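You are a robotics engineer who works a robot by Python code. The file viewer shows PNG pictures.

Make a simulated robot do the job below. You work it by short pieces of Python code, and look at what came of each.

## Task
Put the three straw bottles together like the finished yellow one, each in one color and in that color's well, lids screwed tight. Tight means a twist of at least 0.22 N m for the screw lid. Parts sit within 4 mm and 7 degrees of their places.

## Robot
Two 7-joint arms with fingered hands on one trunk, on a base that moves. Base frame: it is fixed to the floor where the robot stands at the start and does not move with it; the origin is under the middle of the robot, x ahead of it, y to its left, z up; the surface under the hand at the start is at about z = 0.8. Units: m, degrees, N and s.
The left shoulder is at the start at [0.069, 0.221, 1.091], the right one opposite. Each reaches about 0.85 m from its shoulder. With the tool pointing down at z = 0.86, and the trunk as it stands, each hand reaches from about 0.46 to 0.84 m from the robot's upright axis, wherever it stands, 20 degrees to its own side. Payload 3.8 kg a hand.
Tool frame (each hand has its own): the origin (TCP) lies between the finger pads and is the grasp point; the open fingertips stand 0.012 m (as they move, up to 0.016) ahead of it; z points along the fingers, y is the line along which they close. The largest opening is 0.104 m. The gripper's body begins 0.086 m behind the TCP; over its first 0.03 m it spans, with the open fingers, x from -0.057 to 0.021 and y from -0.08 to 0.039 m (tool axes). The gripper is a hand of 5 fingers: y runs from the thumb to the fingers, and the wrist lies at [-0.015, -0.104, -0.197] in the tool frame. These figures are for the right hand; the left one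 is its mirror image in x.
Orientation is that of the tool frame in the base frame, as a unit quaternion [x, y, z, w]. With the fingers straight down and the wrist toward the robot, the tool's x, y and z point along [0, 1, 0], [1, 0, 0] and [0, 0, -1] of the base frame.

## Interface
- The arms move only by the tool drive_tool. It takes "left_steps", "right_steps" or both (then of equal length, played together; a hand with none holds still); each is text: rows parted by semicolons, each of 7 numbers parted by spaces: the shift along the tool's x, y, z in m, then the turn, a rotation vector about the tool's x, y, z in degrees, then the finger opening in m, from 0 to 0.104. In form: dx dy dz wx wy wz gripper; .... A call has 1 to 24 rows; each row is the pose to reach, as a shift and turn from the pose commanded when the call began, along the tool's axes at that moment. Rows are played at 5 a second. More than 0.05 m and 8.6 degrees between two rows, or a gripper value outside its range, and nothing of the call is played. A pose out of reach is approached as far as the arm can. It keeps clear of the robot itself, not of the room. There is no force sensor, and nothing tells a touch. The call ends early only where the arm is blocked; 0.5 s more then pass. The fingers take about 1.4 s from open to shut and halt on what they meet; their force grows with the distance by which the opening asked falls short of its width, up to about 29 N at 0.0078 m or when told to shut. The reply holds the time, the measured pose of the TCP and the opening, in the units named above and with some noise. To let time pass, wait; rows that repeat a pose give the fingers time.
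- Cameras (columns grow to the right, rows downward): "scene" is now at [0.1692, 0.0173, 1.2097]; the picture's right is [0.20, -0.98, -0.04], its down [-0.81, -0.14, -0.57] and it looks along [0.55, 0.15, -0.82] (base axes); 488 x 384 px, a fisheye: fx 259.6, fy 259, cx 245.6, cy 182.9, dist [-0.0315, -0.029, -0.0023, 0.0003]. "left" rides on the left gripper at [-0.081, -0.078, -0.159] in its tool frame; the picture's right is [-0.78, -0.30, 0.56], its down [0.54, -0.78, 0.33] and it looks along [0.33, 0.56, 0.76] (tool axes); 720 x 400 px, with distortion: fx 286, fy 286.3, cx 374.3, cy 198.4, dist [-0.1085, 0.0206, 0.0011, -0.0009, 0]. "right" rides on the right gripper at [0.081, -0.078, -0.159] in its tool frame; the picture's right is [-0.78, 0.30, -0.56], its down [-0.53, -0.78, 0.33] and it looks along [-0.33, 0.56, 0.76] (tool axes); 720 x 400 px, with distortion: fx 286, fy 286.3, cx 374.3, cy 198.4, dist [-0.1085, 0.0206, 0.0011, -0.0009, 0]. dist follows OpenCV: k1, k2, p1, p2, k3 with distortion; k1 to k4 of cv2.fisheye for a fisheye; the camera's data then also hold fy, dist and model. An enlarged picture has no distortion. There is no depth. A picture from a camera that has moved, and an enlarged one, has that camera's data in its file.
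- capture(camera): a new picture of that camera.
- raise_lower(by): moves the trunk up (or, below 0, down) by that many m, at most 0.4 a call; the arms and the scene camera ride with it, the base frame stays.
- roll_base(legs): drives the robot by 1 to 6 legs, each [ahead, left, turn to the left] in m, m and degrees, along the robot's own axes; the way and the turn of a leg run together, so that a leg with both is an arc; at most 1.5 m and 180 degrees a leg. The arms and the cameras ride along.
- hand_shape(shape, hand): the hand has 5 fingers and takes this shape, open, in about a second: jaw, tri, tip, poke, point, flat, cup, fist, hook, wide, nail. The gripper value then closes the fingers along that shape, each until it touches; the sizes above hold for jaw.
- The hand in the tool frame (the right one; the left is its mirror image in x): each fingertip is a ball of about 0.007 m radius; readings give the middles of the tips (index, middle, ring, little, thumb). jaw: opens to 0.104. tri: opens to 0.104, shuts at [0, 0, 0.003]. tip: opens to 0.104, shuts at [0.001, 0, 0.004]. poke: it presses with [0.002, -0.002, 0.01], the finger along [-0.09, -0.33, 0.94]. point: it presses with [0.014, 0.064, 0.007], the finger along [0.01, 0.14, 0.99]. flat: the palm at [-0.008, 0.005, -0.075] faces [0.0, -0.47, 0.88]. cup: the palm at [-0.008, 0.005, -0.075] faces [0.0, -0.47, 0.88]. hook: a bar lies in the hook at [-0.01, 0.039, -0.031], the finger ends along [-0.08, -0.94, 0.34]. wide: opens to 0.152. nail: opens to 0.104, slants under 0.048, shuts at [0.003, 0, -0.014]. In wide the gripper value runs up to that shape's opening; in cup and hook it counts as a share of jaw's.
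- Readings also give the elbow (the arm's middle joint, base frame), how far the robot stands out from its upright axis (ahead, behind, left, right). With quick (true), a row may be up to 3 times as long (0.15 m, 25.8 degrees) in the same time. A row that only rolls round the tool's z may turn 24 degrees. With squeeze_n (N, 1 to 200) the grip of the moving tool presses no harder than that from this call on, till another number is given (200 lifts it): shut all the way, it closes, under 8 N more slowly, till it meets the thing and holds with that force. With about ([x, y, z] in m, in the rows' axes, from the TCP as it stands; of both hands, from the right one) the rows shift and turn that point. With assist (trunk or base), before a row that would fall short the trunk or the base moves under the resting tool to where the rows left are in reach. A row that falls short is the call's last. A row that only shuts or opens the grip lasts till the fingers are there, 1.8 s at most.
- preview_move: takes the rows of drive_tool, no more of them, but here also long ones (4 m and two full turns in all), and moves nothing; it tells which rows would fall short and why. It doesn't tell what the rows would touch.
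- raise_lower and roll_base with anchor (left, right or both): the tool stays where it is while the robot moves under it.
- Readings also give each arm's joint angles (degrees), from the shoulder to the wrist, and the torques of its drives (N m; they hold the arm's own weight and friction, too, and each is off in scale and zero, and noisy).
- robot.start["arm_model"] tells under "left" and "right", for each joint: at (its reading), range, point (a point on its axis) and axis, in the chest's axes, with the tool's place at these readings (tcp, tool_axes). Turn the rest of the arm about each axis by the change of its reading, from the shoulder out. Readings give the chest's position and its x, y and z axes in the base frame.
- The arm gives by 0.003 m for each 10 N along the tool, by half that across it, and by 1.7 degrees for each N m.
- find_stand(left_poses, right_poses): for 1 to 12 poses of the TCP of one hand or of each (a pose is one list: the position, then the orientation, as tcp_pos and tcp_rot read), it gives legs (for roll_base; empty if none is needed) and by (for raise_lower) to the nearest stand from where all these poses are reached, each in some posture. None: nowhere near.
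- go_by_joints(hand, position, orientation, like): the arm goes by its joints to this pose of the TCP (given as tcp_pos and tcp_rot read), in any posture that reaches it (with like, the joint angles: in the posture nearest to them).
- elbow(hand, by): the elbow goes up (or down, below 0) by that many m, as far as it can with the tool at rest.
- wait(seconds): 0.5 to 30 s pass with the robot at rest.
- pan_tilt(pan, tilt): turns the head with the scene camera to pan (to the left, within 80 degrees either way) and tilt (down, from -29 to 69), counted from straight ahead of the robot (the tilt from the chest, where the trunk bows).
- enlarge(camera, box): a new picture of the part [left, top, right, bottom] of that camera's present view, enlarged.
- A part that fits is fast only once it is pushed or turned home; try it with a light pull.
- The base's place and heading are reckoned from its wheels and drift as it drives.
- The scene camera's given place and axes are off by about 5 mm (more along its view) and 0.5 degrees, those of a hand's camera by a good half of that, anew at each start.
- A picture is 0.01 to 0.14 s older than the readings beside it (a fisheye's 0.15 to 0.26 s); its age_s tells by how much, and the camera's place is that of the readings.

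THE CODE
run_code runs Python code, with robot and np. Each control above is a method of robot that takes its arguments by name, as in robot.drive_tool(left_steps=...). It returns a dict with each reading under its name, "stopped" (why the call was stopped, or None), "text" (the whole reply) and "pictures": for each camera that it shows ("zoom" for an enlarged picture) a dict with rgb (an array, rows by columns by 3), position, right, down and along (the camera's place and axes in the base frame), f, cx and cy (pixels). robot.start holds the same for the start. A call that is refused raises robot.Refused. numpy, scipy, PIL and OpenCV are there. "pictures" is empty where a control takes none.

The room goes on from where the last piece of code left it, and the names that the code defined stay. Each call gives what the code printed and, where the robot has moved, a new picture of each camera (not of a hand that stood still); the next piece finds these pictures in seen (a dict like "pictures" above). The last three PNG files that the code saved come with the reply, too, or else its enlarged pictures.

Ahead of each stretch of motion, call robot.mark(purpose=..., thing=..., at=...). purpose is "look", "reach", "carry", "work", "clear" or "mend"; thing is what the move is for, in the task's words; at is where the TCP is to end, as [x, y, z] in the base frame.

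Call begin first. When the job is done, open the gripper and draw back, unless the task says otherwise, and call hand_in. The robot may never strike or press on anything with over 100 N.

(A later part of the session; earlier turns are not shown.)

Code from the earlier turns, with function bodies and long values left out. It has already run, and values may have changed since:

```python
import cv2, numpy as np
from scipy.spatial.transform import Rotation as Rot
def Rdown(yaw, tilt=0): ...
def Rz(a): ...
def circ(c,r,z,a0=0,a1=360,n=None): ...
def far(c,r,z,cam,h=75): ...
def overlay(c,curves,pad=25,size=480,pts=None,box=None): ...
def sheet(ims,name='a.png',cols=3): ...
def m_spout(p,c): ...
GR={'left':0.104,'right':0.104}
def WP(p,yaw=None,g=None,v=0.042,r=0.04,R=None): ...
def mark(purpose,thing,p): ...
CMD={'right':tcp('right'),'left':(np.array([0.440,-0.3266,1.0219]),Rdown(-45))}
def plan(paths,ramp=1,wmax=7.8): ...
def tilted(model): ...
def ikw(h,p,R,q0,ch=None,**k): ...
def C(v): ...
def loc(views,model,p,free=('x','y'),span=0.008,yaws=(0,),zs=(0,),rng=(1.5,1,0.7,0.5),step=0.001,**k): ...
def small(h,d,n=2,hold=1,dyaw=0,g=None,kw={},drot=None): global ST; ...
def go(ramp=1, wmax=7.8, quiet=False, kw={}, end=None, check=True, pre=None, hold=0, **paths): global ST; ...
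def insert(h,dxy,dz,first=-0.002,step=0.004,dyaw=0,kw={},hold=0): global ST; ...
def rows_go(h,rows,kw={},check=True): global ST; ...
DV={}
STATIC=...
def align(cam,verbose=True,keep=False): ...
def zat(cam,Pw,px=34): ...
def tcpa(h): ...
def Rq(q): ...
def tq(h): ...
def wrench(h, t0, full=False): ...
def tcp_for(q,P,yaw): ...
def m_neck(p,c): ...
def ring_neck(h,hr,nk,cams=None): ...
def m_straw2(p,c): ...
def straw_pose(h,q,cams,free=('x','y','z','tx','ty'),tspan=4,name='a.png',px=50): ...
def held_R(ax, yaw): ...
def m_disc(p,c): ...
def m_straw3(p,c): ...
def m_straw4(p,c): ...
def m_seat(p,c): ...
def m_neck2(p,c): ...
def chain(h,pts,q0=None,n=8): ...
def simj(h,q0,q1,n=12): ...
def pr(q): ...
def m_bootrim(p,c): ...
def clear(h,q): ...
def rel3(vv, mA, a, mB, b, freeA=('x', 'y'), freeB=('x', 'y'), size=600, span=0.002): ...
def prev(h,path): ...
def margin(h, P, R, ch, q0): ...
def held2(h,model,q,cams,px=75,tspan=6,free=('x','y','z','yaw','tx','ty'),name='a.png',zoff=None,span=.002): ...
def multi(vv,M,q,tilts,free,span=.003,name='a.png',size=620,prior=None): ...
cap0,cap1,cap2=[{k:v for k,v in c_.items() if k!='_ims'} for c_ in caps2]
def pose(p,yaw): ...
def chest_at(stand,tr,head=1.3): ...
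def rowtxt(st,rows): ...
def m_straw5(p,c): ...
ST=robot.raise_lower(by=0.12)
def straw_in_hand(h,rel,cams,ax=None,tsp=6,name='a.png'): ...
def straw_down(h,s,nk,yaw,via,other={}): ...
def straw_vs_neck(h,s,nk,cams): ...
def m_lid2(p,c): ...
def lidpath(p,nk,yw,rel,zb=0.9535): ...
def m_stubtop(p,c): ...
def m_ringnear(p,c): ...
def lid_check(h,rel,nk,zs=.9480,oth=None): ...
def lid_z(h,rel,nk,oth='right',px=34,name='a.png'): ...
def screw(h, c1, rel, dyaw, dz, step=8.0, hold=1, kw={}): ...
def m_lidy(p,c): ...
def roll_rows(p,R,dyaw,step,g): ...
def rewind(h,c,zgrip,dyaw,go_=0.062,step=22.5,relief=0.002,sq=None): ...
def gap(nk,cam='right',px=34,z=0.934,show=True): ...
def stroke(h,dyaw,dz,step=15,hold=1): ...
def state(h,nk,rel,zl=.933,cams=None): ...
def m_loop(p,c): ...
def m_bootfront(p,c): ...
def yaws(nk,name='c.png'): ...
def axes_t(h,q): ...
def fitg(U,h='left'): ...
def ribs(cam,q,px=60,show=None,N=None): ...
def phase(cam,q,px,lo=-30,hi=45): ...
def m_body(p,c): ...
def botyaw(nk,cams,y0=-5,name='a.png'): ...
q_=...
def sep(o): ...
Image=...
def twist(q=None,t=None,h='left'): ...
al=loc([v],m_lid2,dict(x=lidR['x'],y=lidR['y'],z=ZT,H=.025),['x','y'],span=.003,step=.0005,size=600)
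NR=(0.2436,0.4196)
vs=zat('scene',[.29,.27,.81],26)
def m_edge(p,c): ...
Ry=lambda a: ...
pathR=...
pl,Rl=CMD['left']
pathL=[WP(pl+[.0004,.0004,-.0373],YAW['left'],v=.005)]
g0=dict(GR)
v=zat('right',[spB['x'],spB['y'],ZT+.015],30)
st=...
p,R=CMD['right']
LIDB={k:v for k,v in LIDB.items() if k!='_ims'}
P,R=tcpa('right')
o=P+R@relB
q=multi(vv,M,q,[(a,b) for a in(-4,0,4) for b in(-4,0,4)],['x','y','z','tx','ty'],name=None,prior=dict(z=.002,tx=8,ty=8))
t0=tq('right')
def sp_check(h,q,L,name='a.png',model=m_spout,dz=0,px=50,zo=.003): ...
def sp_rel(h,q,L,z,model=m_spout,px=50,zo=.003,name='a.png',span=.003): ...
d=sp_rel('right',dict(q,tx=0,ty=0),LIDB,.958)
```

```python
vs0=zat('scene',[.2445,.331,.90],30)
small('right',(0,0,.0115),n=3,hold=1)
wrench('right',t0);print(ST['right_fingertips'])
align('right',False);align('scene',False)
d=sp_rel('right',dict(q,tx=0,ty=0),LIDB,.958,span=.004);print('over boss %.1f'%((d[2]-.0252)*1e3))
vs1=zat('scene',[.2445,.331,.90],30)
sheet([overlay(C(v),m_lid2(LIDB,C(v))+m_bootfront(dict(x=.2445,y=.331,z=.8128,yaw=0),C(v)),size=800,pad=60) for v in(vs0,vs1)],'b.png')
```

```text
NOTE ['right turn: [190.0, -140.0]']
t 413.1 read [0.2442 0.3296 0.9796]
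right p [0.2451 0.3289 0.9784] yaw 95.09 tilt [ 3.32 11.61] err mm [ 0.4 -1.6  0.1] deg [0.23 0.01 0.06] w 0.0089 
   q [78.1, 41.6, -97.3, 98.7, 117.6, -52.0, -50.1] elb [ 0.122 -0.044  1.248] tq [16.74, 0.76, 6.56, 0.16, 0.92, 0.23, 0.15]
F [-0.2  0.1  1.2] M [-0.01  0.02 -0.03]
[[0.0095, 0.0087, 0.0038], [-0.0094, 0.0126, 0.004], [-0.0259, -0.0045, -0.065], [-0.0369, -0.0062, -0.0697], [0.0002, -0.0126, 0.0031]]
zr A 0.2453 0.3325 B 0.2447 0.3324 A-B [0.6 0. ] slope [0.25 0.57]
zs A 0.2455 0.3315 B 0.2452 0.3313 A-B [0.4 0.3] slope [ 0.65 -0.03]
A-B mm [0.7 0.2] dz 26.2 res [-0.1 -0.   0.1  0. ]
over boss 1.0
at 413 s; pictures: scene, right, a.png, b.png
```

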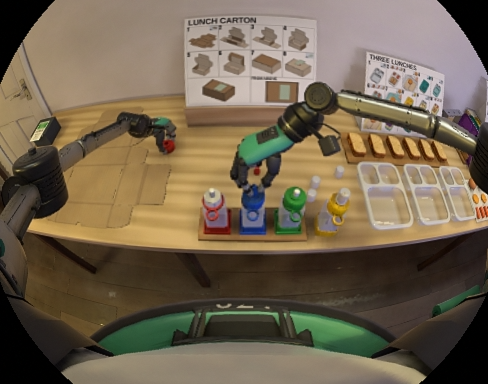

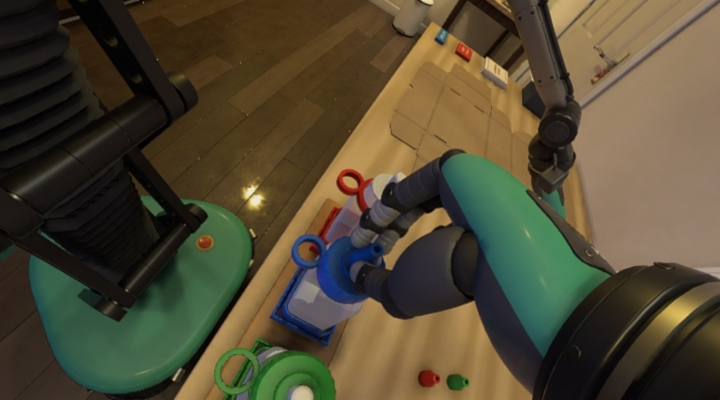

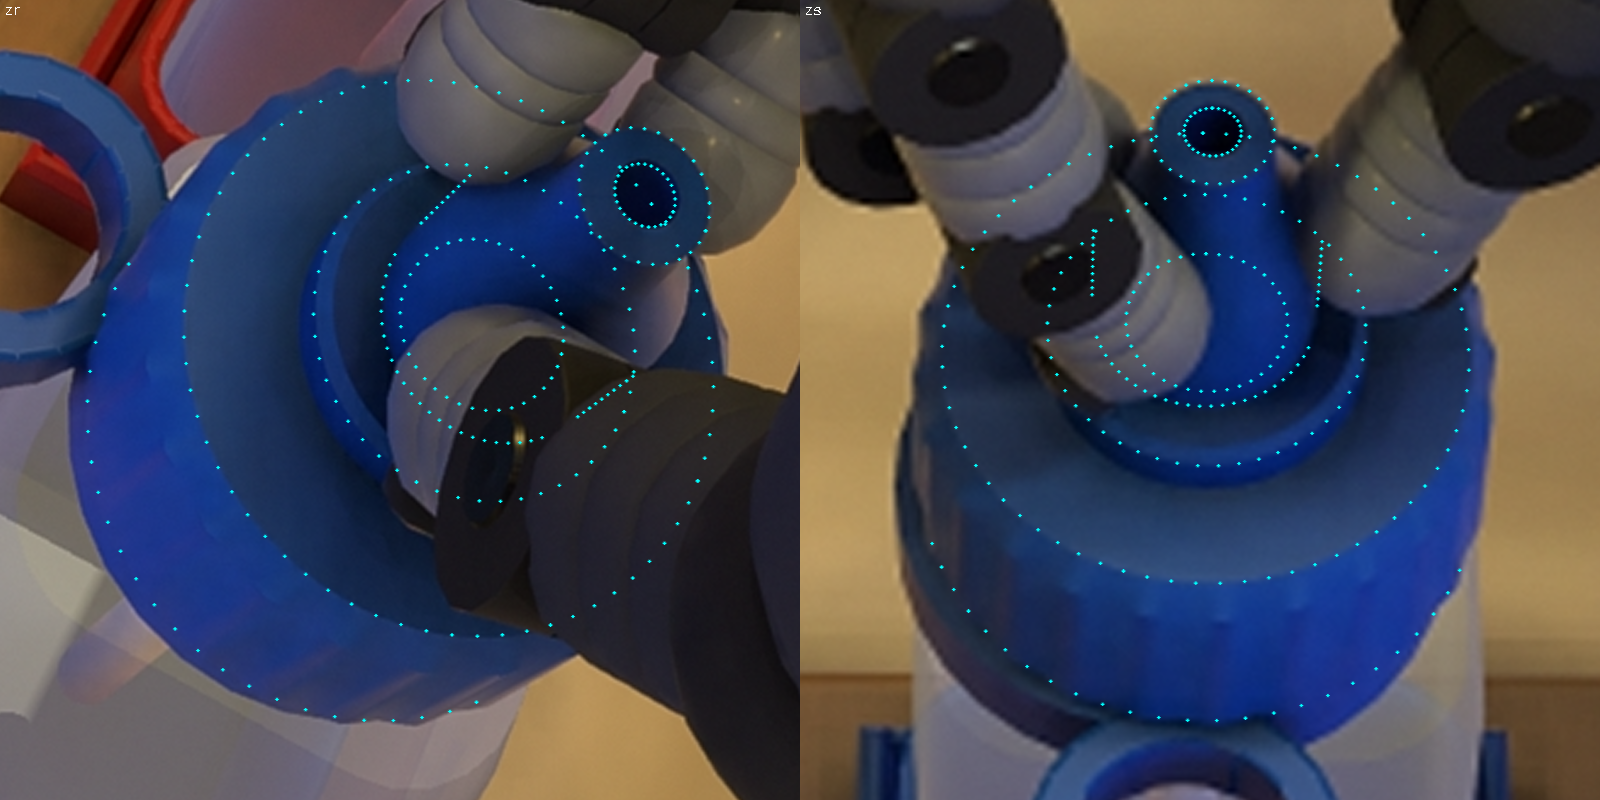

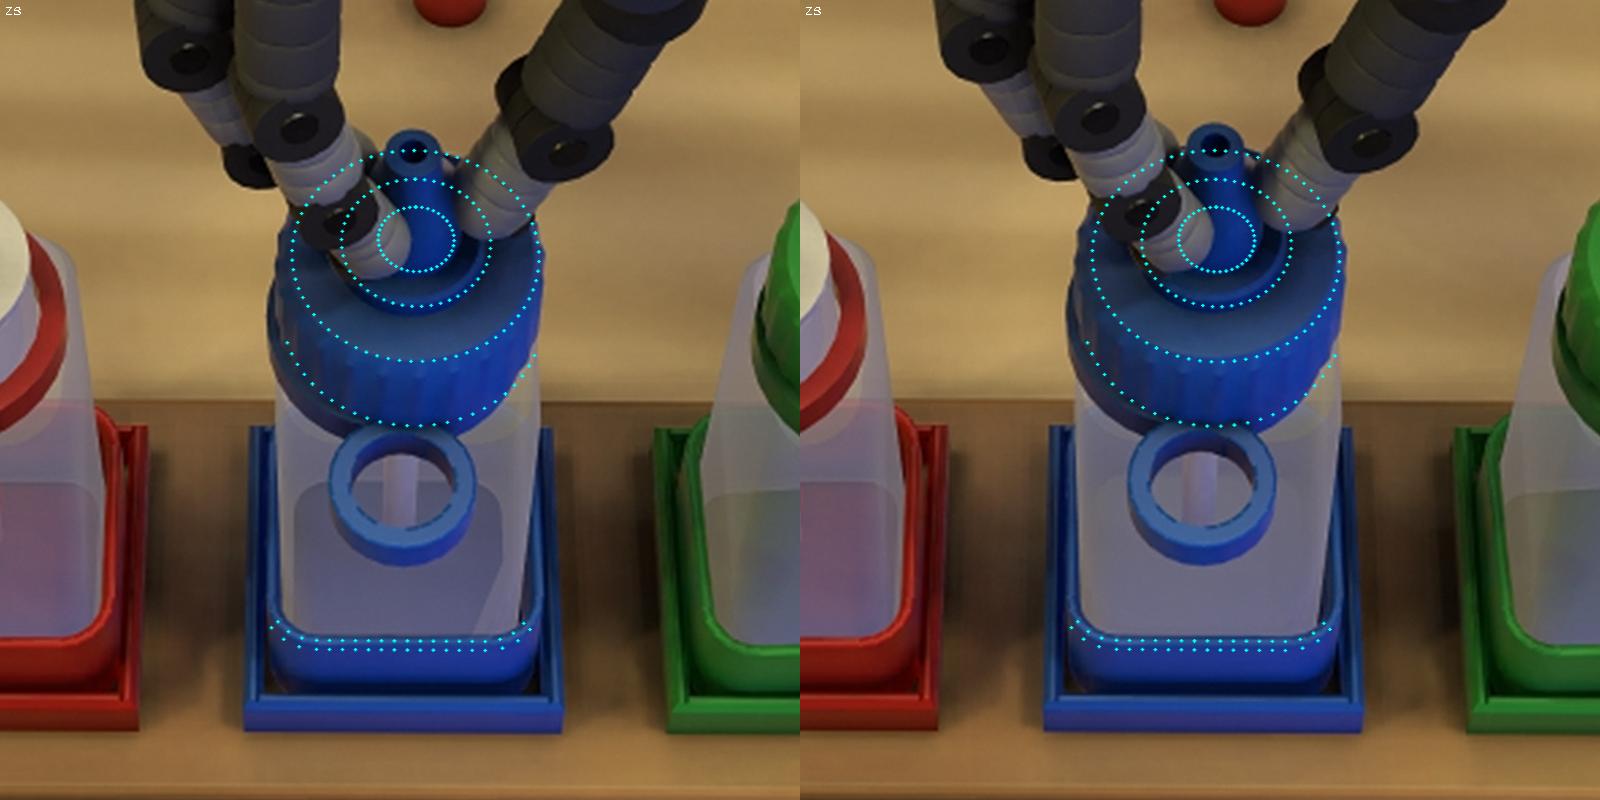

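```python
STATIC.pop('LIDB',None)
align('left',False);P,R=tcpa('left')
v=zat('left',P+[0,0,-.003],70)
al=multi([v],tilted(m_lid2),dict(x=P[0]-.001,y=P[1],z=P[2]-.0165,H=.025),[(0,0)],['x','y','z','tx','ty'],name=None,prior=dict(tx=1.5,ty=1.5,z=.001),size=600);pr({k:al[k] for k in('x','y','z','tx','ty')})
relR=(np.array([al['x'],al['y'],al['z']])-P)@R;print('rel',relR)
vs=zat('scene',[.2436,.419,.955],18)
mst=lambda p,c:[circ([p['x'],p['y']],.0047,p['z'],n=30),far([p['x'],p['y']],.006,p['z']-.0013,c,80)]
st=loc([vs],mst,dict(x=.2436,y=.4188,z=.9705),['x','y'],span=.002,step=.0005,name=None,rng=(.7,.5),size=600,pad=250)
sheet(al['_ims']+st['_ims'])
NR=(st['x'],st['y'])
pl=CMD['left'][0]
pathL,tpL=lidpath(pl,NR,20,relR,zb=.956)
p,R=CMD['right'];hC=np.array([cap2['x'],cap2['y'],.863])
pathR=[WP(p+[0,0,.036],95,R=R,v=.02,r=.015),WP([.305,.25,1.02],102,R=Rz(np.radians(7))@Rot.from_rotvec(Rot.from_matrix(R@Rdown(95).T).as_rotvec()*.6).as_matrix()@Rdown(95),r=.04),WP([hC[0]+.003,hC[1]+.005,.96],110,r=.04),WP(hC,112,v=.03)]
g0=dict(GR);GR['right']=0.04
o=plan(dict(right=pathR,left=pathL));GR.update(g0);print(sep(o))
q_=np.array(ST['right_joint angles'],float)
for r,l_ in zip(o['right'][1],o['left'][1]):
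    q_,ok=ikw('right',r[0],r[1],q_);c=clear('right',q_);print(np.round(r[0],3),round(r[3]),ok,np.round(q_),c[2]['yel'],c[2]['G'],'| L',np.round(l_[0],3),round(l_[3]))
print(prev('right',pathR),prev('left',pathL))
```

```text
Traceback (most recent call last):
  File "code241", line 2, in <module>
    align('left',False);P,R=tcpa('left')
    ~~~~~^^^^^^^^^^^^^^
  File "code72", line 35, in align
    for sc in(1.5,0.4):x=least_squares(res,x).x
                         ~~~~~~~~~~~~~^^^^^^^
  File "code72", line 32, in res
    n=np.linalg.norm(r,axis=1)+1e-9;W=np.array([o[2] for o in obs])*sc*np.sqrt(np.log1p((n/sc)**2))/n/0.25
      ~~~~~~~~~~~~~~^^^^^^^^^^
numpy.exceptions.AxisError: axis 1 is out of bounds for array of dimension 1
at 413 s; pictures: 4665_zoom.png, 4666_zoom.png, 4667_zoom.png
```

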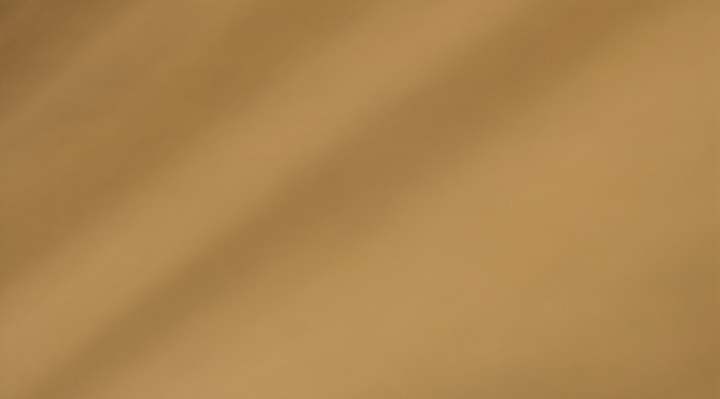

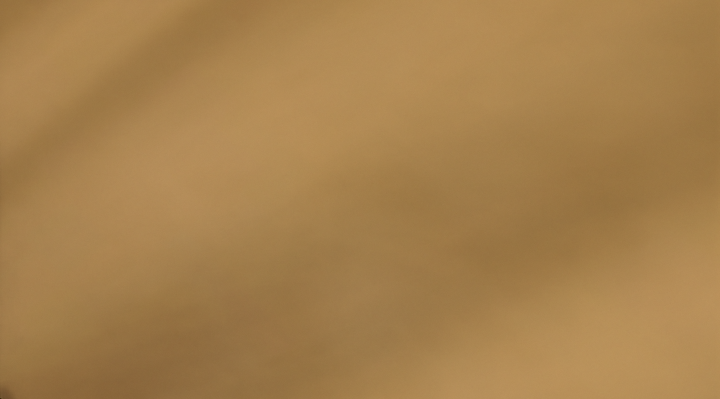

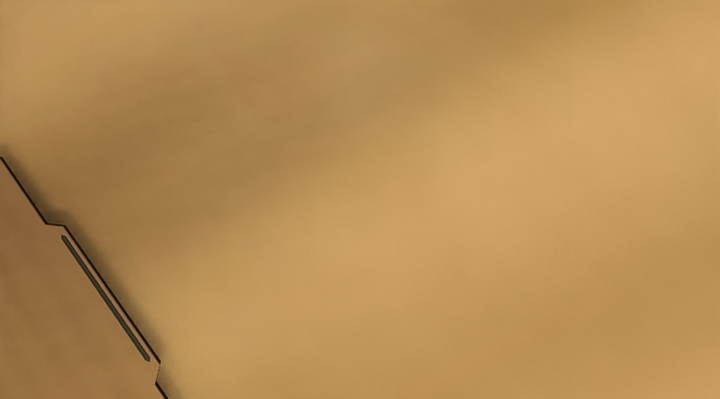

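```python
_align=align if '_align' not in globals() else _align
def align(cam,verbose=True,keep=False):
    try:return _align(cam,verbose,keep)
    except np.exceptions.AxisError:
        DV.pop(cam,None);print('align',cam,'no landmarks')
P,R=tcpa('left')
v=zat('left',P+[0,0,-.003],70)
al=multi([v],tilted(m_lid2),dict(x=P[0]-.001,y=P[1],z=P[2]-.0165,H=.025),[(0,0)],['x','y','z','tx','ty'],name=None,prior=dict(tx=1.5,ty=1.5,z=.001),size=600);pr({k:al[k] for k in('x','y','z','tx','ty')})
relR=(np.array([al['x'],al['y'],al['z']])-P)@R;print('rel',relR)
vs=zat('scene',[.2436,.419,.955],18)
mst=lambda p,c:[circ([p['x'],p['y']],.0047,p['z'],n=30),far([p['x'],p['y']],.006,p['z']-.0013,c,80)]
st=loc([vs],mst,dict(x=.2436,y=.4188,z=.9705),['x','y'],span=.002,step=.0005,name=None,rng=(.7,.5),size=600,pad=250)
sheet(al['_ims']+st['_ims'])
NR=(st['x'],st['y'])
pl=CMD['left'][0]
pathL,tpL=lidpath(pl,NR,20,relR,zb=.956)
p,R=CMD['right'];hC=np.array([cap2['x'],cap2['y'],.863])
pathR=[WP(p+[0,0,.036],95,R=R,v=.02,r=.015),WP([.305,.25,1.02],102,R=Rz(np.radians(7))@Rot.from_rotvec(Rot.from_matrix(R@Rdown(95).T).as_rotvec()*.6).as_matrix()@Rdown(95),r=.04),WP([hC[0]+.003,hC[1]+.005,.96],110,r=.04),WP(hC,112,v=.03)]
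g0=dict(GR);GR['right']=0.04
o=plan(dict(right=pathR,left=pathL));GR.update(g0);print(sep(o))
q_=np.array(ST['right_joint angles'],float)
for r,l_ in zip(o['right'][1],o['left'][1]):
    q_,ok=ikw('right',r[0],r[1],q_);c=clear('right',q_);print(np.round(r[0],3),round(r[3]),ok,np.round(q_),c[2]['yel'],c[2]['G'],'| L',np.round(l_[0],3),round(l_[3]))
print(prev('right',pathR),prev('left',pathL))
```

```text
{'x': 0.5139, 'y': 0.6049, 'z': 0.802, 'tx': -0.1812, 'ty': 0.2341}
rel [-0.0005 -0.0018  0.017 ]
{'x': 0.2441, 'y': 0.4185} n 52 med mm 0.16
[0.28 0.27 0.27 0.26 0.25 0.24 0.24 0.23 0.24 0.25 0.26 0.27 0.27 0.28 0.28 0.29]
[0.245 0.331 0.985] 95 True [ 79.  42. -97.  99. 117. -52. -49.] (0.209, 0.197) (0.199, 0.177) | L [0.514 0.607 0.83 ] -9
[0.245 0.331 0.997] 95 True [ 80.  42. -97. 100. 118. -53. -48.] (0.221, 0.208) (0.211, 0.189) | L [0.514 0.606 0.854] -6
[0.247 0.328 1.011] 95 True [ 81.  43. -96. 101. 119. -54. -48.] (0.233, 0.219) (0.225, 0.203) | L [0.507 0.599 0.884] -4
[0.26  0.309 1.016] 97 True [ 82.  44. -95.  99. 120. -58. -52.] (0.239, 0.216) (0.237, 0.207) | L [0.494 0.585 0.918] -1
[0.276 0.289 1.017] 99 True [ 82.  45. -94.  96. 121. -61. -57.] (0.244, 0.211) (0.248, 0.21) | L [0.48  0.57  0.953] 1
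[0.291 0.267 1.017] 101 True [ 82.  45. -93.  92. 122. -64. -62.] (0.248, 0.208) (0.259, 0.214) | L [0.461 0.554 0.984] 4
[0.304 0.245 1.012] 103 True [ 81.  46. -93.  89. 123. -67. -68.] (0.249, 0.2) (0.266, 0.215) | L [0.433 0.533 1.002] 6
[0.313 0.224 1.   ] 105 True [ 80.  47. -93.  87. 122. -68. -74.] (0.244, 0.188) (0.268, 0.213) | L [0.4   0.512 1.007] 8
[0.319 0.204 0.985] 107 True [ 79.  48. -93.  85. 122. -69. -79.] (0.236, 0.174) (0.266, 0.211) | L [0.366 0.491 1.01 ] 10
[0.324 0.186 0.968] 109 True [ 77.  48. -93.  83. 121. -69. -85.] (0.227, 0.16) (0.264, 0.209) | L [0.332 0.47  1.014] 12
[0.326 0.175 0.948] 110 True [ 75.  48. -94.  80. 121. -68. -89.] (0.215, 0.145) (0.257, 0.204) | L [0.299 0.449 1.017] 14
[0.327 0.17  0.928] 111 True [ 73.  47. -94.  78. 121. -68. -92.] (0.202, 0.13) (0.247, 0.196) | L [0.264 0.429 1.017] 17
[0.326 0.169 0.909] 111 True [ 72.  46. -94.  75. 121. -67. -94.] (0.188, 0.115) (0.237, 0.187) | L [0.246 0.42  1.004] 20
[0.326 0.168 0.891] 111 True [ 70.  44. -94.  73. 121. -66. -97.] (0.175, 0.101) (0.228, 0.18) | L [0.246 0.42  0.992] 20
[0.325 0.167 0.872] 112 True [ 68.  43. -95.  70. 121. -66. -99.] (0.163, 0.089) (0.219, 0.174) | L [0.246 0.42  0.979] 20
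[0.325 0.167 0.863] 112 True [  67.   42.  -95.   68.  121.  -65. -100.] (0.157, 0.084) (0.216, 0.172) | L [0.246 0.42  0.973] 20
(11, 'every row is in reach') (16, 'every row is in reach')
at 413 s; pictures: scene, a.png
```

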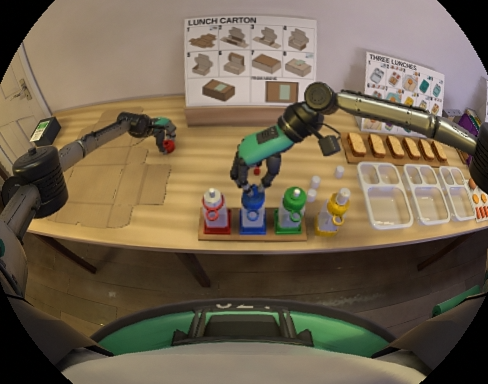

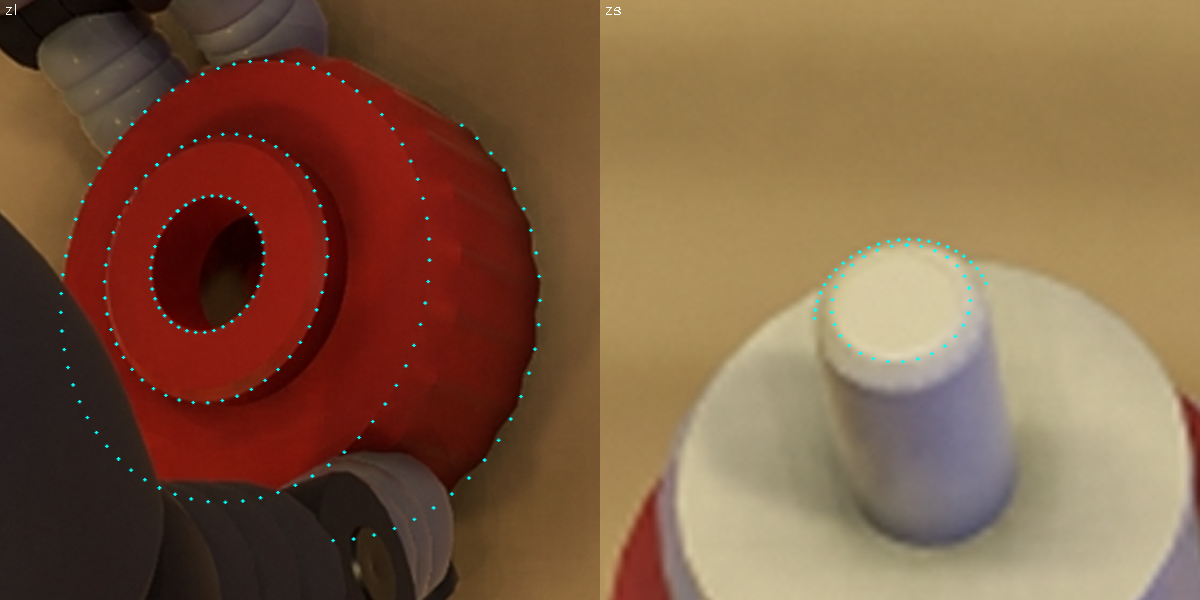

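```python
p,R=CMD['right'];p1=p+[0,0,-.003]
mark('clear','blue spout',p+[0,0,.036])
rows_go('right',[(p1,R,0),(p1,R,.04)])
mark('carry','red lid',tpL)
go(right=pathR,left=pathL,kw=dict(squeeze_n=14));print(ST['left_fingertips'])
al,st=lid_check('left',relR,NR)
print('lid-stub',(al['x']-st['x'])*1e3,(al['y']-st['y'])*1e3)
```

```text
NOTE ['right turn: [190.0, -140.0]']
t 414.9 read [0.2459 0.3286 0.9754]
right p [0.2454 0.3298 0.975 ] yaw 95.16 tilt [ 3.3  11.64] err mm [ 0.7 -0.7 -0.3] deg [0.22 0.04 0.14] w 0.0391 
   q [77.7, 41.4, -97.4, 98.3, 117.6, -51.9, -50.5] elb [ 0.124 -0.045  1.246] tq [16.37, 1.17, 5.94, 0.36, 0.65, 0.27, 0.12]
  NOTE ['left turn: [80.0, -60.0]', 'right turn: [50.0, -90.0]']
t 418.6 16 rows
right p [0.3265 0.1677 0.8622] yaw 112.00 tilt [0.17 0.23] err mm [ 1.5  1.  -0.8] deg [0.17 0.23 0.  ] w 0.0392 
   q [67.0, 41.7, -94.1, 67.8, 121.3, -65.9, -100.4] elb [ 0.107 -0.041  1.202] tq [17.22, 2.92, 4.46, -0.13, 0.74, -0.15, 0.19]
left p [0.2464 0.417  0.973 ] yaw 19.73 tilt [0.13 0.13] err mm [ 0.8 -2.6 -0. ] deg [ 0.13  0.14 -0.27] w 0.0372 
   q [75.5, 35.9, -100.8, 125.6, 33.8, -96.0, 112.4] elb [0.129 0.719 1.228] tq [16.82, 0.92, 6.53, 2.26, -0.53, -0.32, -0.13]
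[[-0.0098, 0.0246, 0.004], [0.0088, 0.026, 0.0037], [0.0249, -0.0043, -0.0652], [0.0368, -0.0049, -0.0708], [-0.0003, -0.0293, 0.0025]]
{'x': 0.2441, 'y': 0.4172, 'z': 0.9569, 'tx': -0.3502, 'ty': 0.1602}
rel [ 0.0001 -0.0014  0.0175]
{'x': 0.2443, 'y': 0.419} n 50 med mm 0.08
lid-stub -0.23154568355512883 -1.7187259284854872
at 419 s; pictures: scene, right, left, a.png
```

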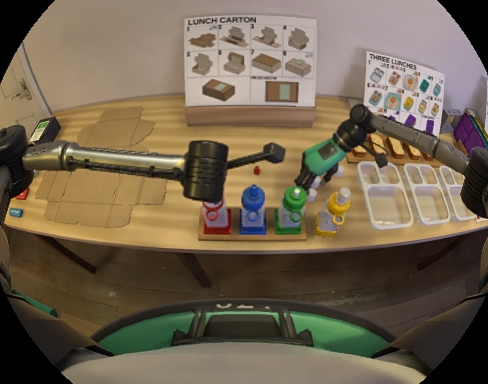

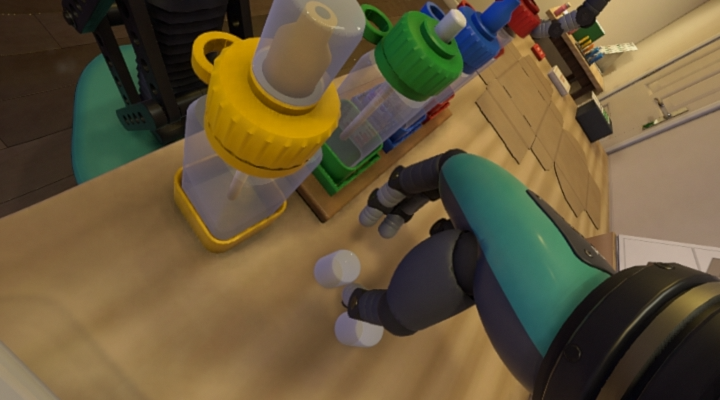

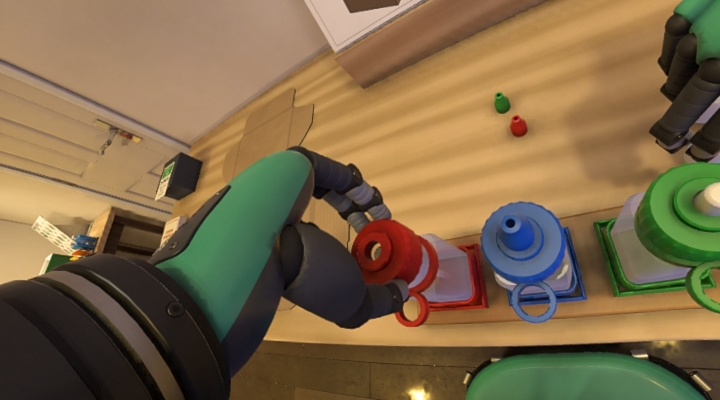

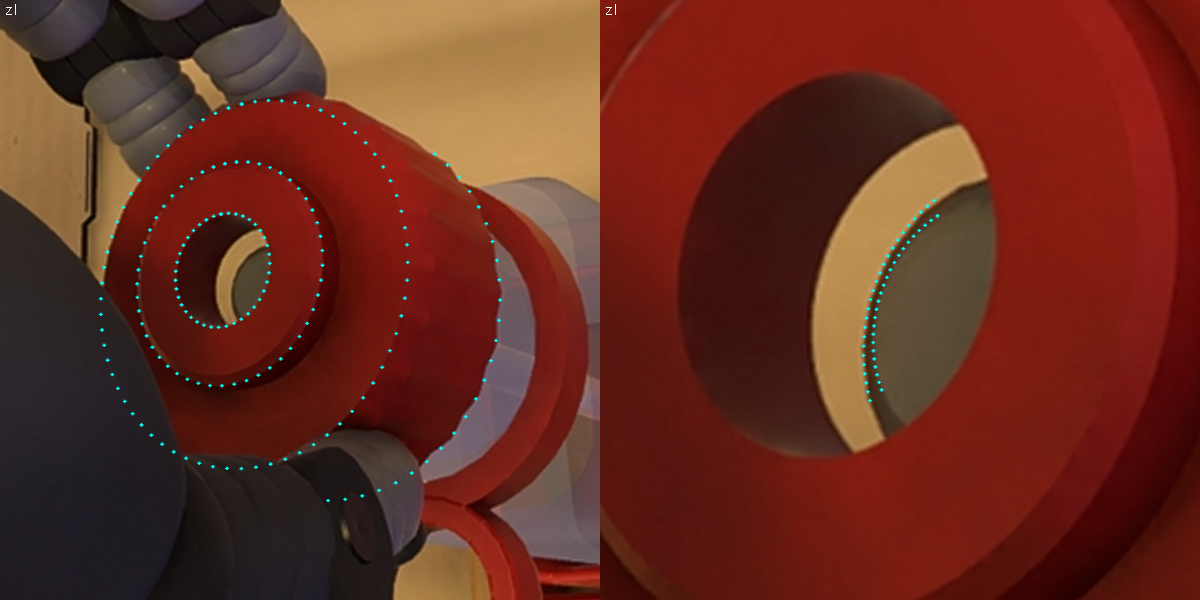

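```python
relR=np.array([-.0001,-.0015,.0172])
small('left',(.0002,.0019,-.003),n=2,hold=1)
al,st=lid_check('left',relR,NR)
print('lid-stub',(al['x']-st['x'])*1e3,(al['y']-st['y'])*1e3)
z=robot.enlarge(camera='right',box=[190,0,400,130])['pictures']['zoom'];Image.fromarray(z['rgb']).resize((1400,int(1400*z['rgb'].shape[0]/z['rgb'].shape[1]))).save('b.png')
```

```text
NOTE ['left turn: [80.0, -70.0]']
t 419.3 read [0.2464 0.42   0.9691]
left p [0.2447 0.4204 0.9693] yaw 19.79 tilt [0.17 0.2 ] err mm [-1.1 -1.  -0.7] deg [ 0.17  0.2  -0.21] w 0.0372 
   q [75.1, 36.5, -101.3, 125.7, 33.0, -95.6, 112.5] elb [0.128 0.721 1.228] tq [15.5, 0.31, 5.86, 2.68, -0.62, -0.19, -0.1]
{'x': 0.2435, 'y': 0.4209, 'z': 0.9528, 'tx': -0.3308, 'ty': 0.1528}
rel [ 0.0001 -0.0013  0.0176]
{'x': 0.2449, 'y': 0.4208} n 50 med mm 0.08
lid-stub -1.398862150299246 0.011429797097561867
at 419 s; pictures: scene, left, a.png, b.png
```

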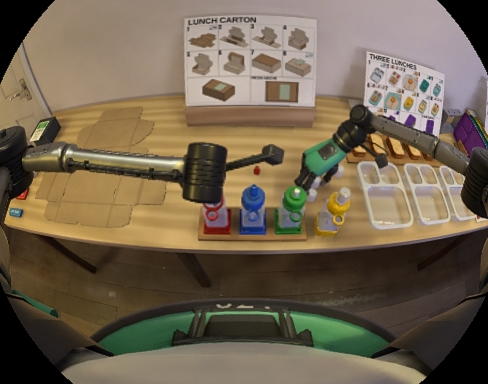

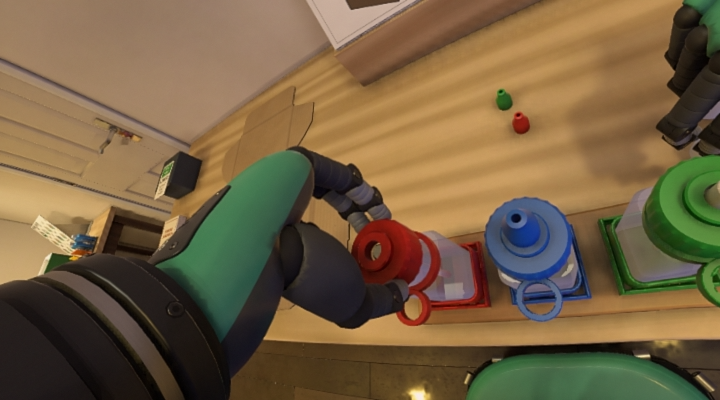

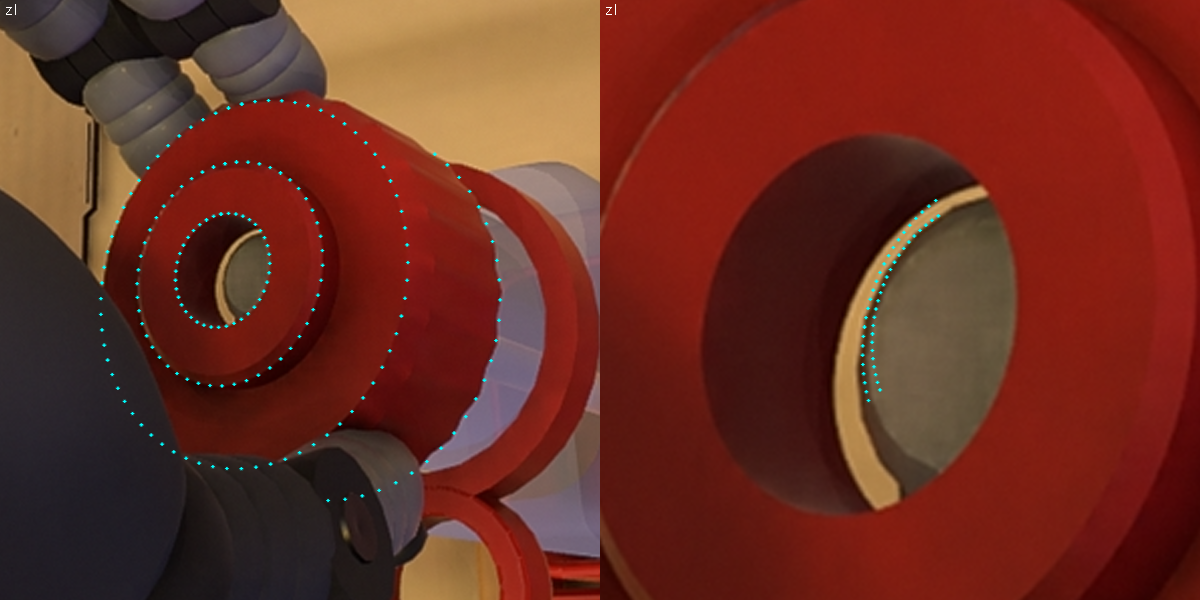

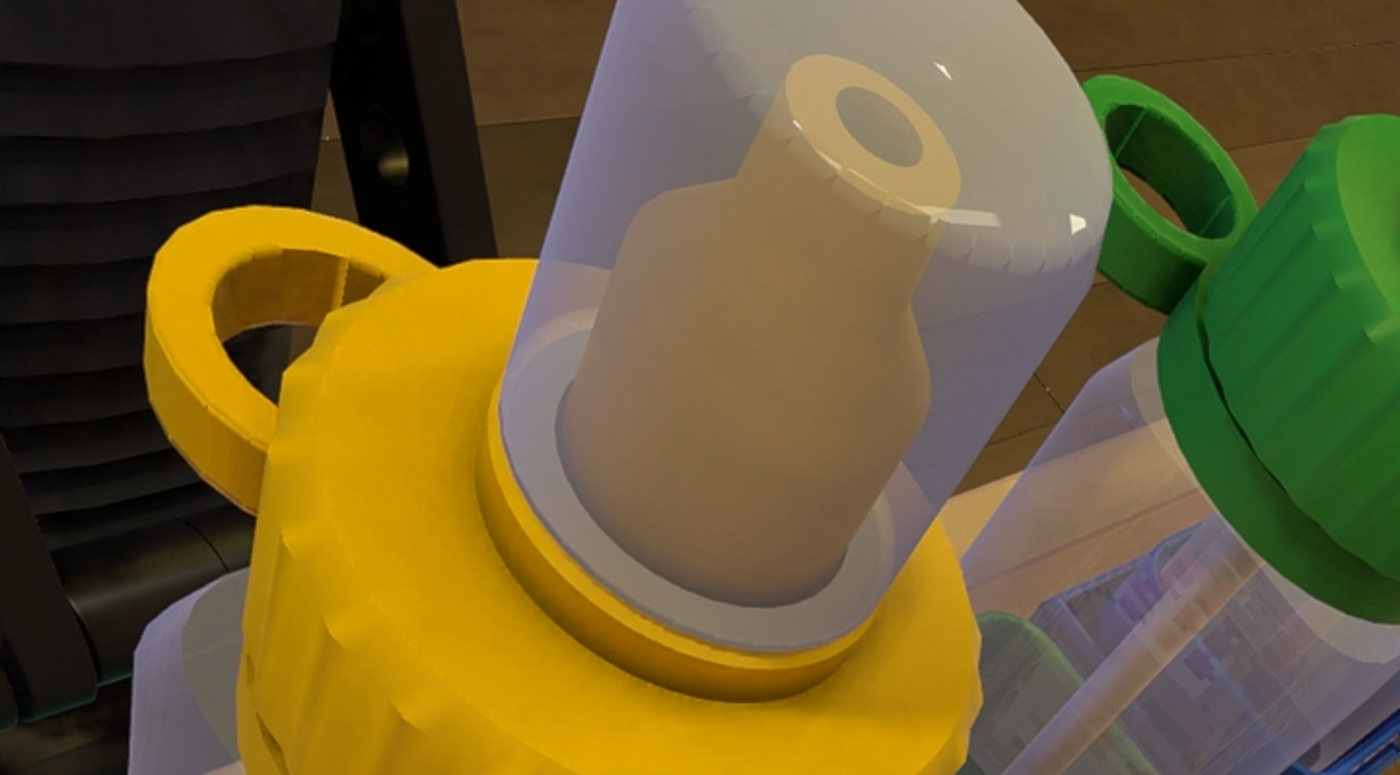

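```python
t0=tq('left')
mark('carry','red lid',CMD['left'][0]+[0,0,-.0195])
insert('left',(.001,0),-0.0195,first=-0.001,step=0.004)
wrench('left',t0);print(ST['left_fingertips'])
a=lid_z('left',relR,NR,oth='scene')
```

```text
NOTE ['left turn: [80.0, -70.0]']
t 421.0 read [0.2485 0.419  0.9529]
left p [0.2464 0.4196 0.9531] yaw 19.70 tilt [-0.02 -0.03] err mm [-0.4 -1.8  2.6] deg [-0.02 -0.03 -0.3 ] w 0.0368 
   q [73.4, 36.1, -102.3, 124.0, 30.7, -94.1, 112.8] elb [0.125 0.721 1.222] tq [11.9, 0.56, 3.71, 1.67, -0.1, -0.42, -0.12]
F [ 0.2  1.5 -6.4] M [ 0.01 -0.1   0.05]
[[-0.0098, 0.0246, 0.004], [0.0088, 0.026, 0.0037], [0.0249, -0.0043, -0.0652], [0.0368, -0.0049, -0.0708], [-0.0003, -0.0293, 0.0025]]
{'x': 0.2455, 'y': 0.4206, 'z': 0.9366, 'tx': -0.5413, 'ty': 0.0717}
rel [ 0.0005 -0.0014  0.0171]
scene 0.2468 0.4175
at 421 s; pictures: scene, left, a.png
```

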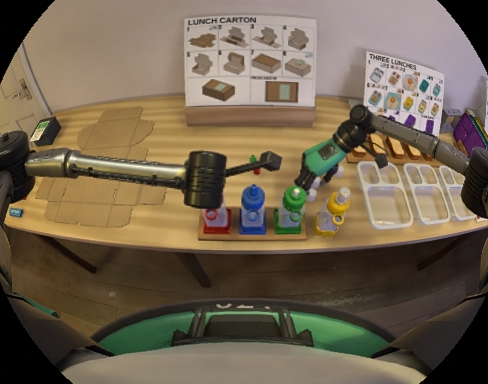

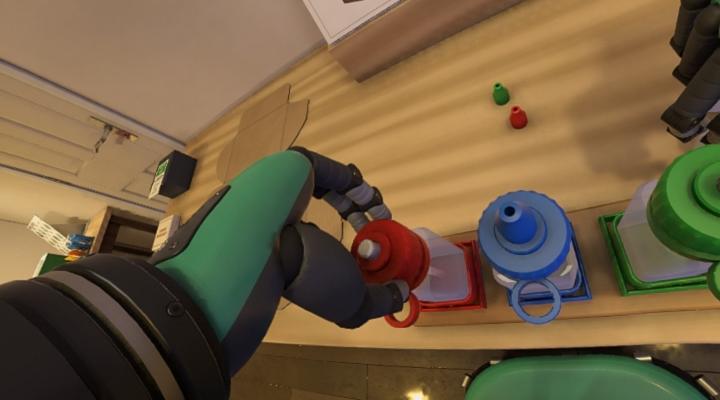

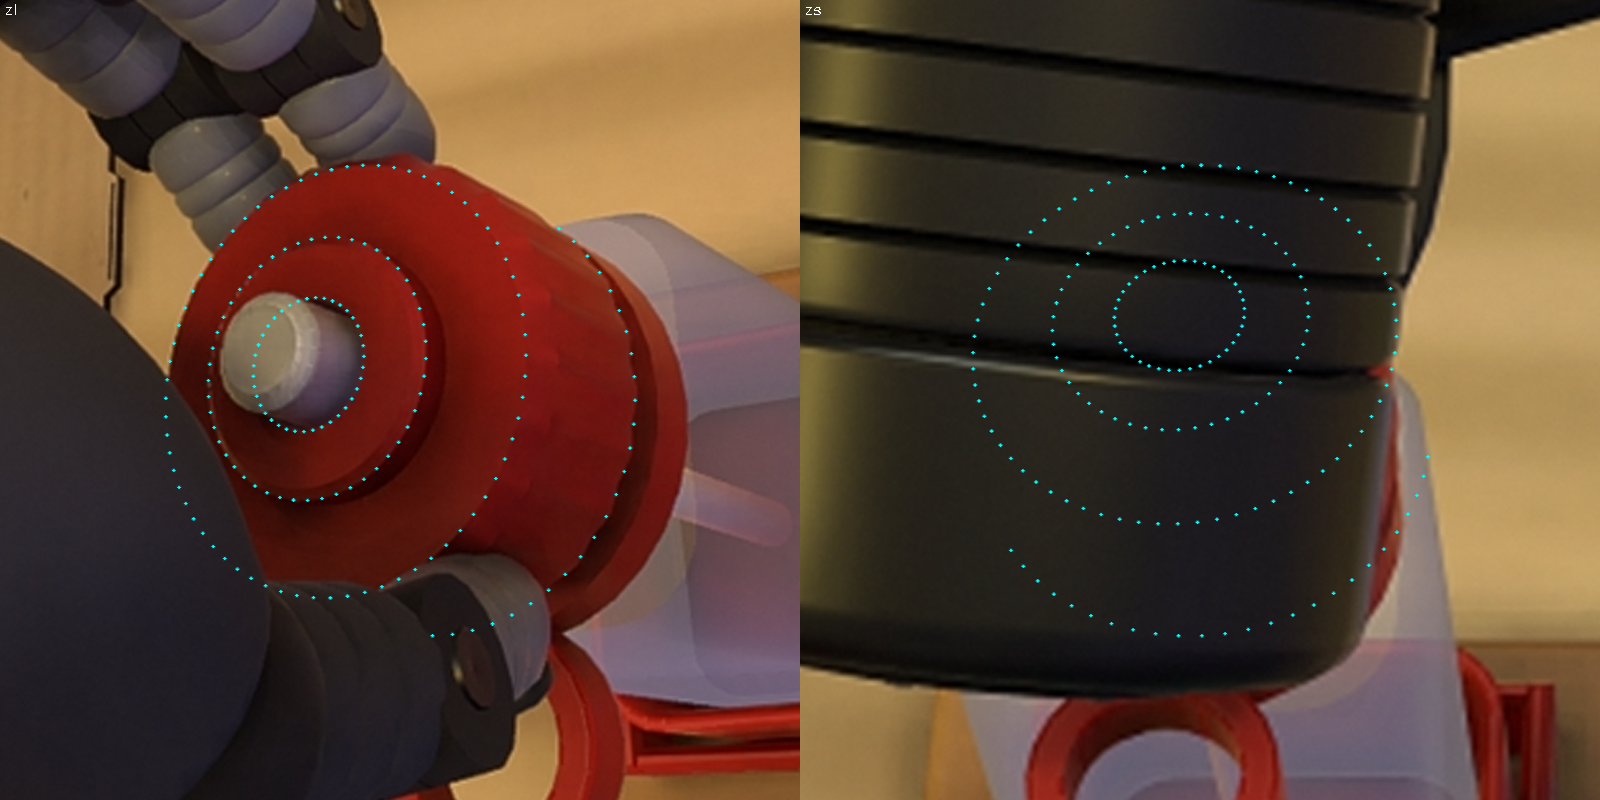

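```python
relR=np.array([.0002,-.0014,.0172])
p,R=CMD['left'];print(p+R@relR)
mark('work','red lid',[.2443,.4205,p[2]-.0018])
screw('left',(.2443,.4205),relR,-260,-.0018,step=8.3)
twist();print(ST['left_fingertips'])
a,b=state('left',(.2440,.4200),relR)
```

```text
[0.2454 0.4211 0.9333]
  NOTE ['left turn: [140.0, -30.0]']
t 424.6 read [0.246  0.4182 0.9514]
left p [0.243  0.4183 0.9524] yaw -110.14 tilt [-0.06 -0.37] err mm [-0.6 -1.   2.8] deg [-0.06 -0.37 -0.14] w 0.0382 
   q [84.6, 44.4, -108.6, 101.0, 118.4, -49.8, -71.7] elb [0.111 0.754 1.273] tq [15.92, -0.06, 5.78, 0.31, 0.1, 0.28, -0.27]
  NOTE ['left turn: [10.0, -160.0]']
t 428.2 read [0.2446 0.4201 0.9498]
left p [0.2454 0.418  0.9498] yaw 120.32 tilt [-0.02  0.31] err mm [ 1.7 -3.8  1. ] deg [-0.02  0.31  0.32] w 0.0383 
   q [88.2, 11.1, -113.8, 85.0, 98.4, -101.6, -166.7] elb [0.176 0.602 1.28 ] tq [16.91, -1.35, 4.63, 0.04, 0.18, 0.31, -0.29]
M wrist (tool) [0.79 0.23 0.12] twist 0.18 side force 1.2 N cond 1.2
[[-0.0098, 0.0238, 0.0042], [0.0089, 0.025, 0.0048], [0.0249, -0.0043, -0.0652], [0.0368, -0.0049, -0.0708], [-0.0003, -0.0293, 0.0025]]
align left no landmarks
{'x': 0.2443, 'y': 0.4168, 'z': 0.9324, 'tx': 1.3031, 'ty': -0.3966}
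stub top 0.2445 0.4164 0.9682  over lid bottom 35.8 mm
{'x': 0.2447, 'y': 0.4184, 'yaw': -8.12, 'tx': 0.4116, 'ty': -0.1757} n 137 med mm 0.09
at 428 s; pictures: scene, left, a.png
```

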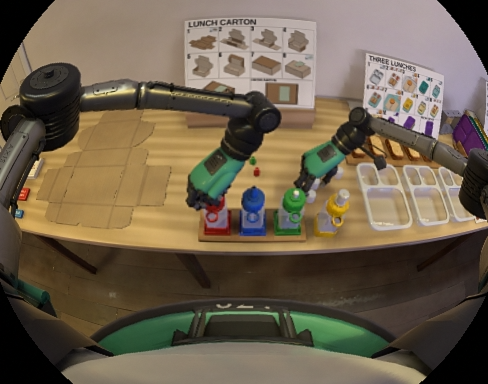

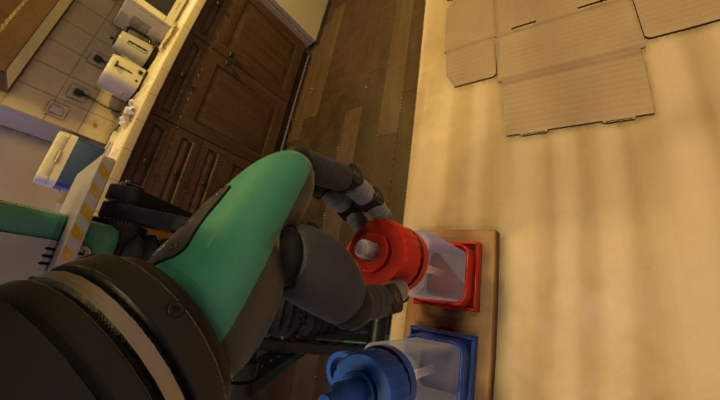

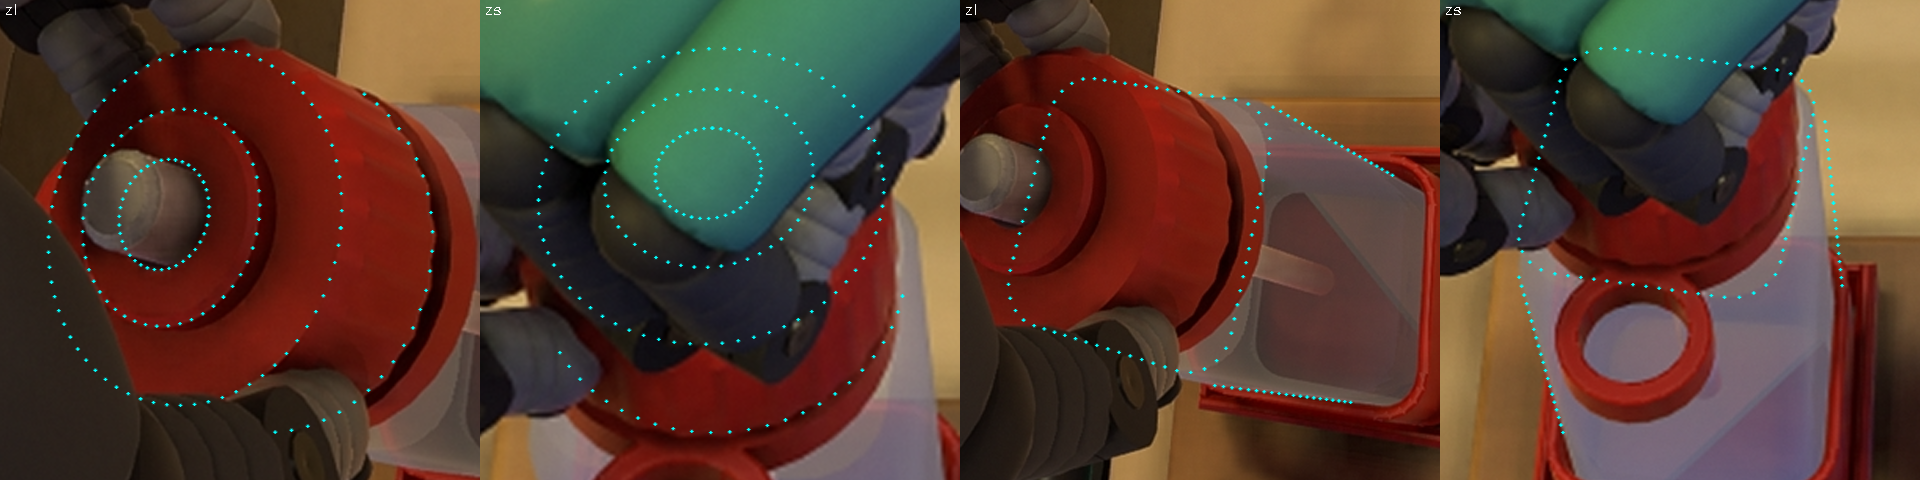

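```python
mark('work','red lid',(0.2443,0.4203,0.948))
rewind('left',(0.2443,0.4203),0.951,260,relief=0.001)
stroke('left',-260,-0.003)
twist();print(ST['left_fingertips'])
a,b=state('left',(.2440,.4195),relR)
```

```text
NOTE ['left turn: [270.0, -70.0]']
t 434.2 read [0.2464 0.419  0.9502]
left p [0.2462 0.4183 0.9516] yaw -340.04 tilt [ 0.41 -0.06] err mm [ 1.9 -2.   0.6] deg [ 0.41 -0.06 -0.04] w 0.0409 
   q [61.0, 36.6, -92.1, 123.3, 23.4, -98.1, 105.8] elb [0.104 0.72  1.182] tq [14.69, 0.04, 5.76, 3.32, -0.56, -0.14, 0.02]
[[-0.0086, 0.0266, 0.004], [0.0085, 0.0267, 0.0037], [0.0256, -0.0069, -0.0566], [0.0365, -0.008, -0.0627], [-0.0001, -0.0305, 0.0034]]
  NOTE ['left turn: [10.0, -160.0]']
t 438.7 read [0.2462 0.4199 0.9483]
left p [0.2447 0.4185 0.9482] yaw 119.53 tilt [0.11 0.19] err mm [ 0.4 -1.8  0.2] deg [ 0.11  0.19 -0.47] w 0.0384 
   q [87.5, 11.4, -112.8, 85.5, 97.1, -102.5, -166.7] elb [0.178 0.603 1.278] tq [18.44, -0.96, 4.99, -0.79, 0.06, -0.37, -0.12]
M wrist (tool) [ 0.15 -0.06  0.13] twist 0.08 side force -0.3 N cond 1.2
[[-0.0078, 0.0258, 0.0039], [0.0095, 0.0252, 0.0038], [0.0255, -0.0042, -0.0645], [0.0373, -0.0062, -0.07], [-0.0001, -0.0305, 0.0034]]
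align left no landmarks
{'x': 0.2459, 'y': 0.4185, 'z': 0.9315, 'tx': 0.2036, 'ty': 0.0391}
stub top 0.2470 0.4183 0.9696  over lid bottom 38.1 mm
{'x': 0.2456, 'y': 0.4193, 'yaw': -7.7147, 'tx': -0.044, 'ty': -0.4792} n 132 med mm 0.07
at 439 s; pictures: scene, a.png
```

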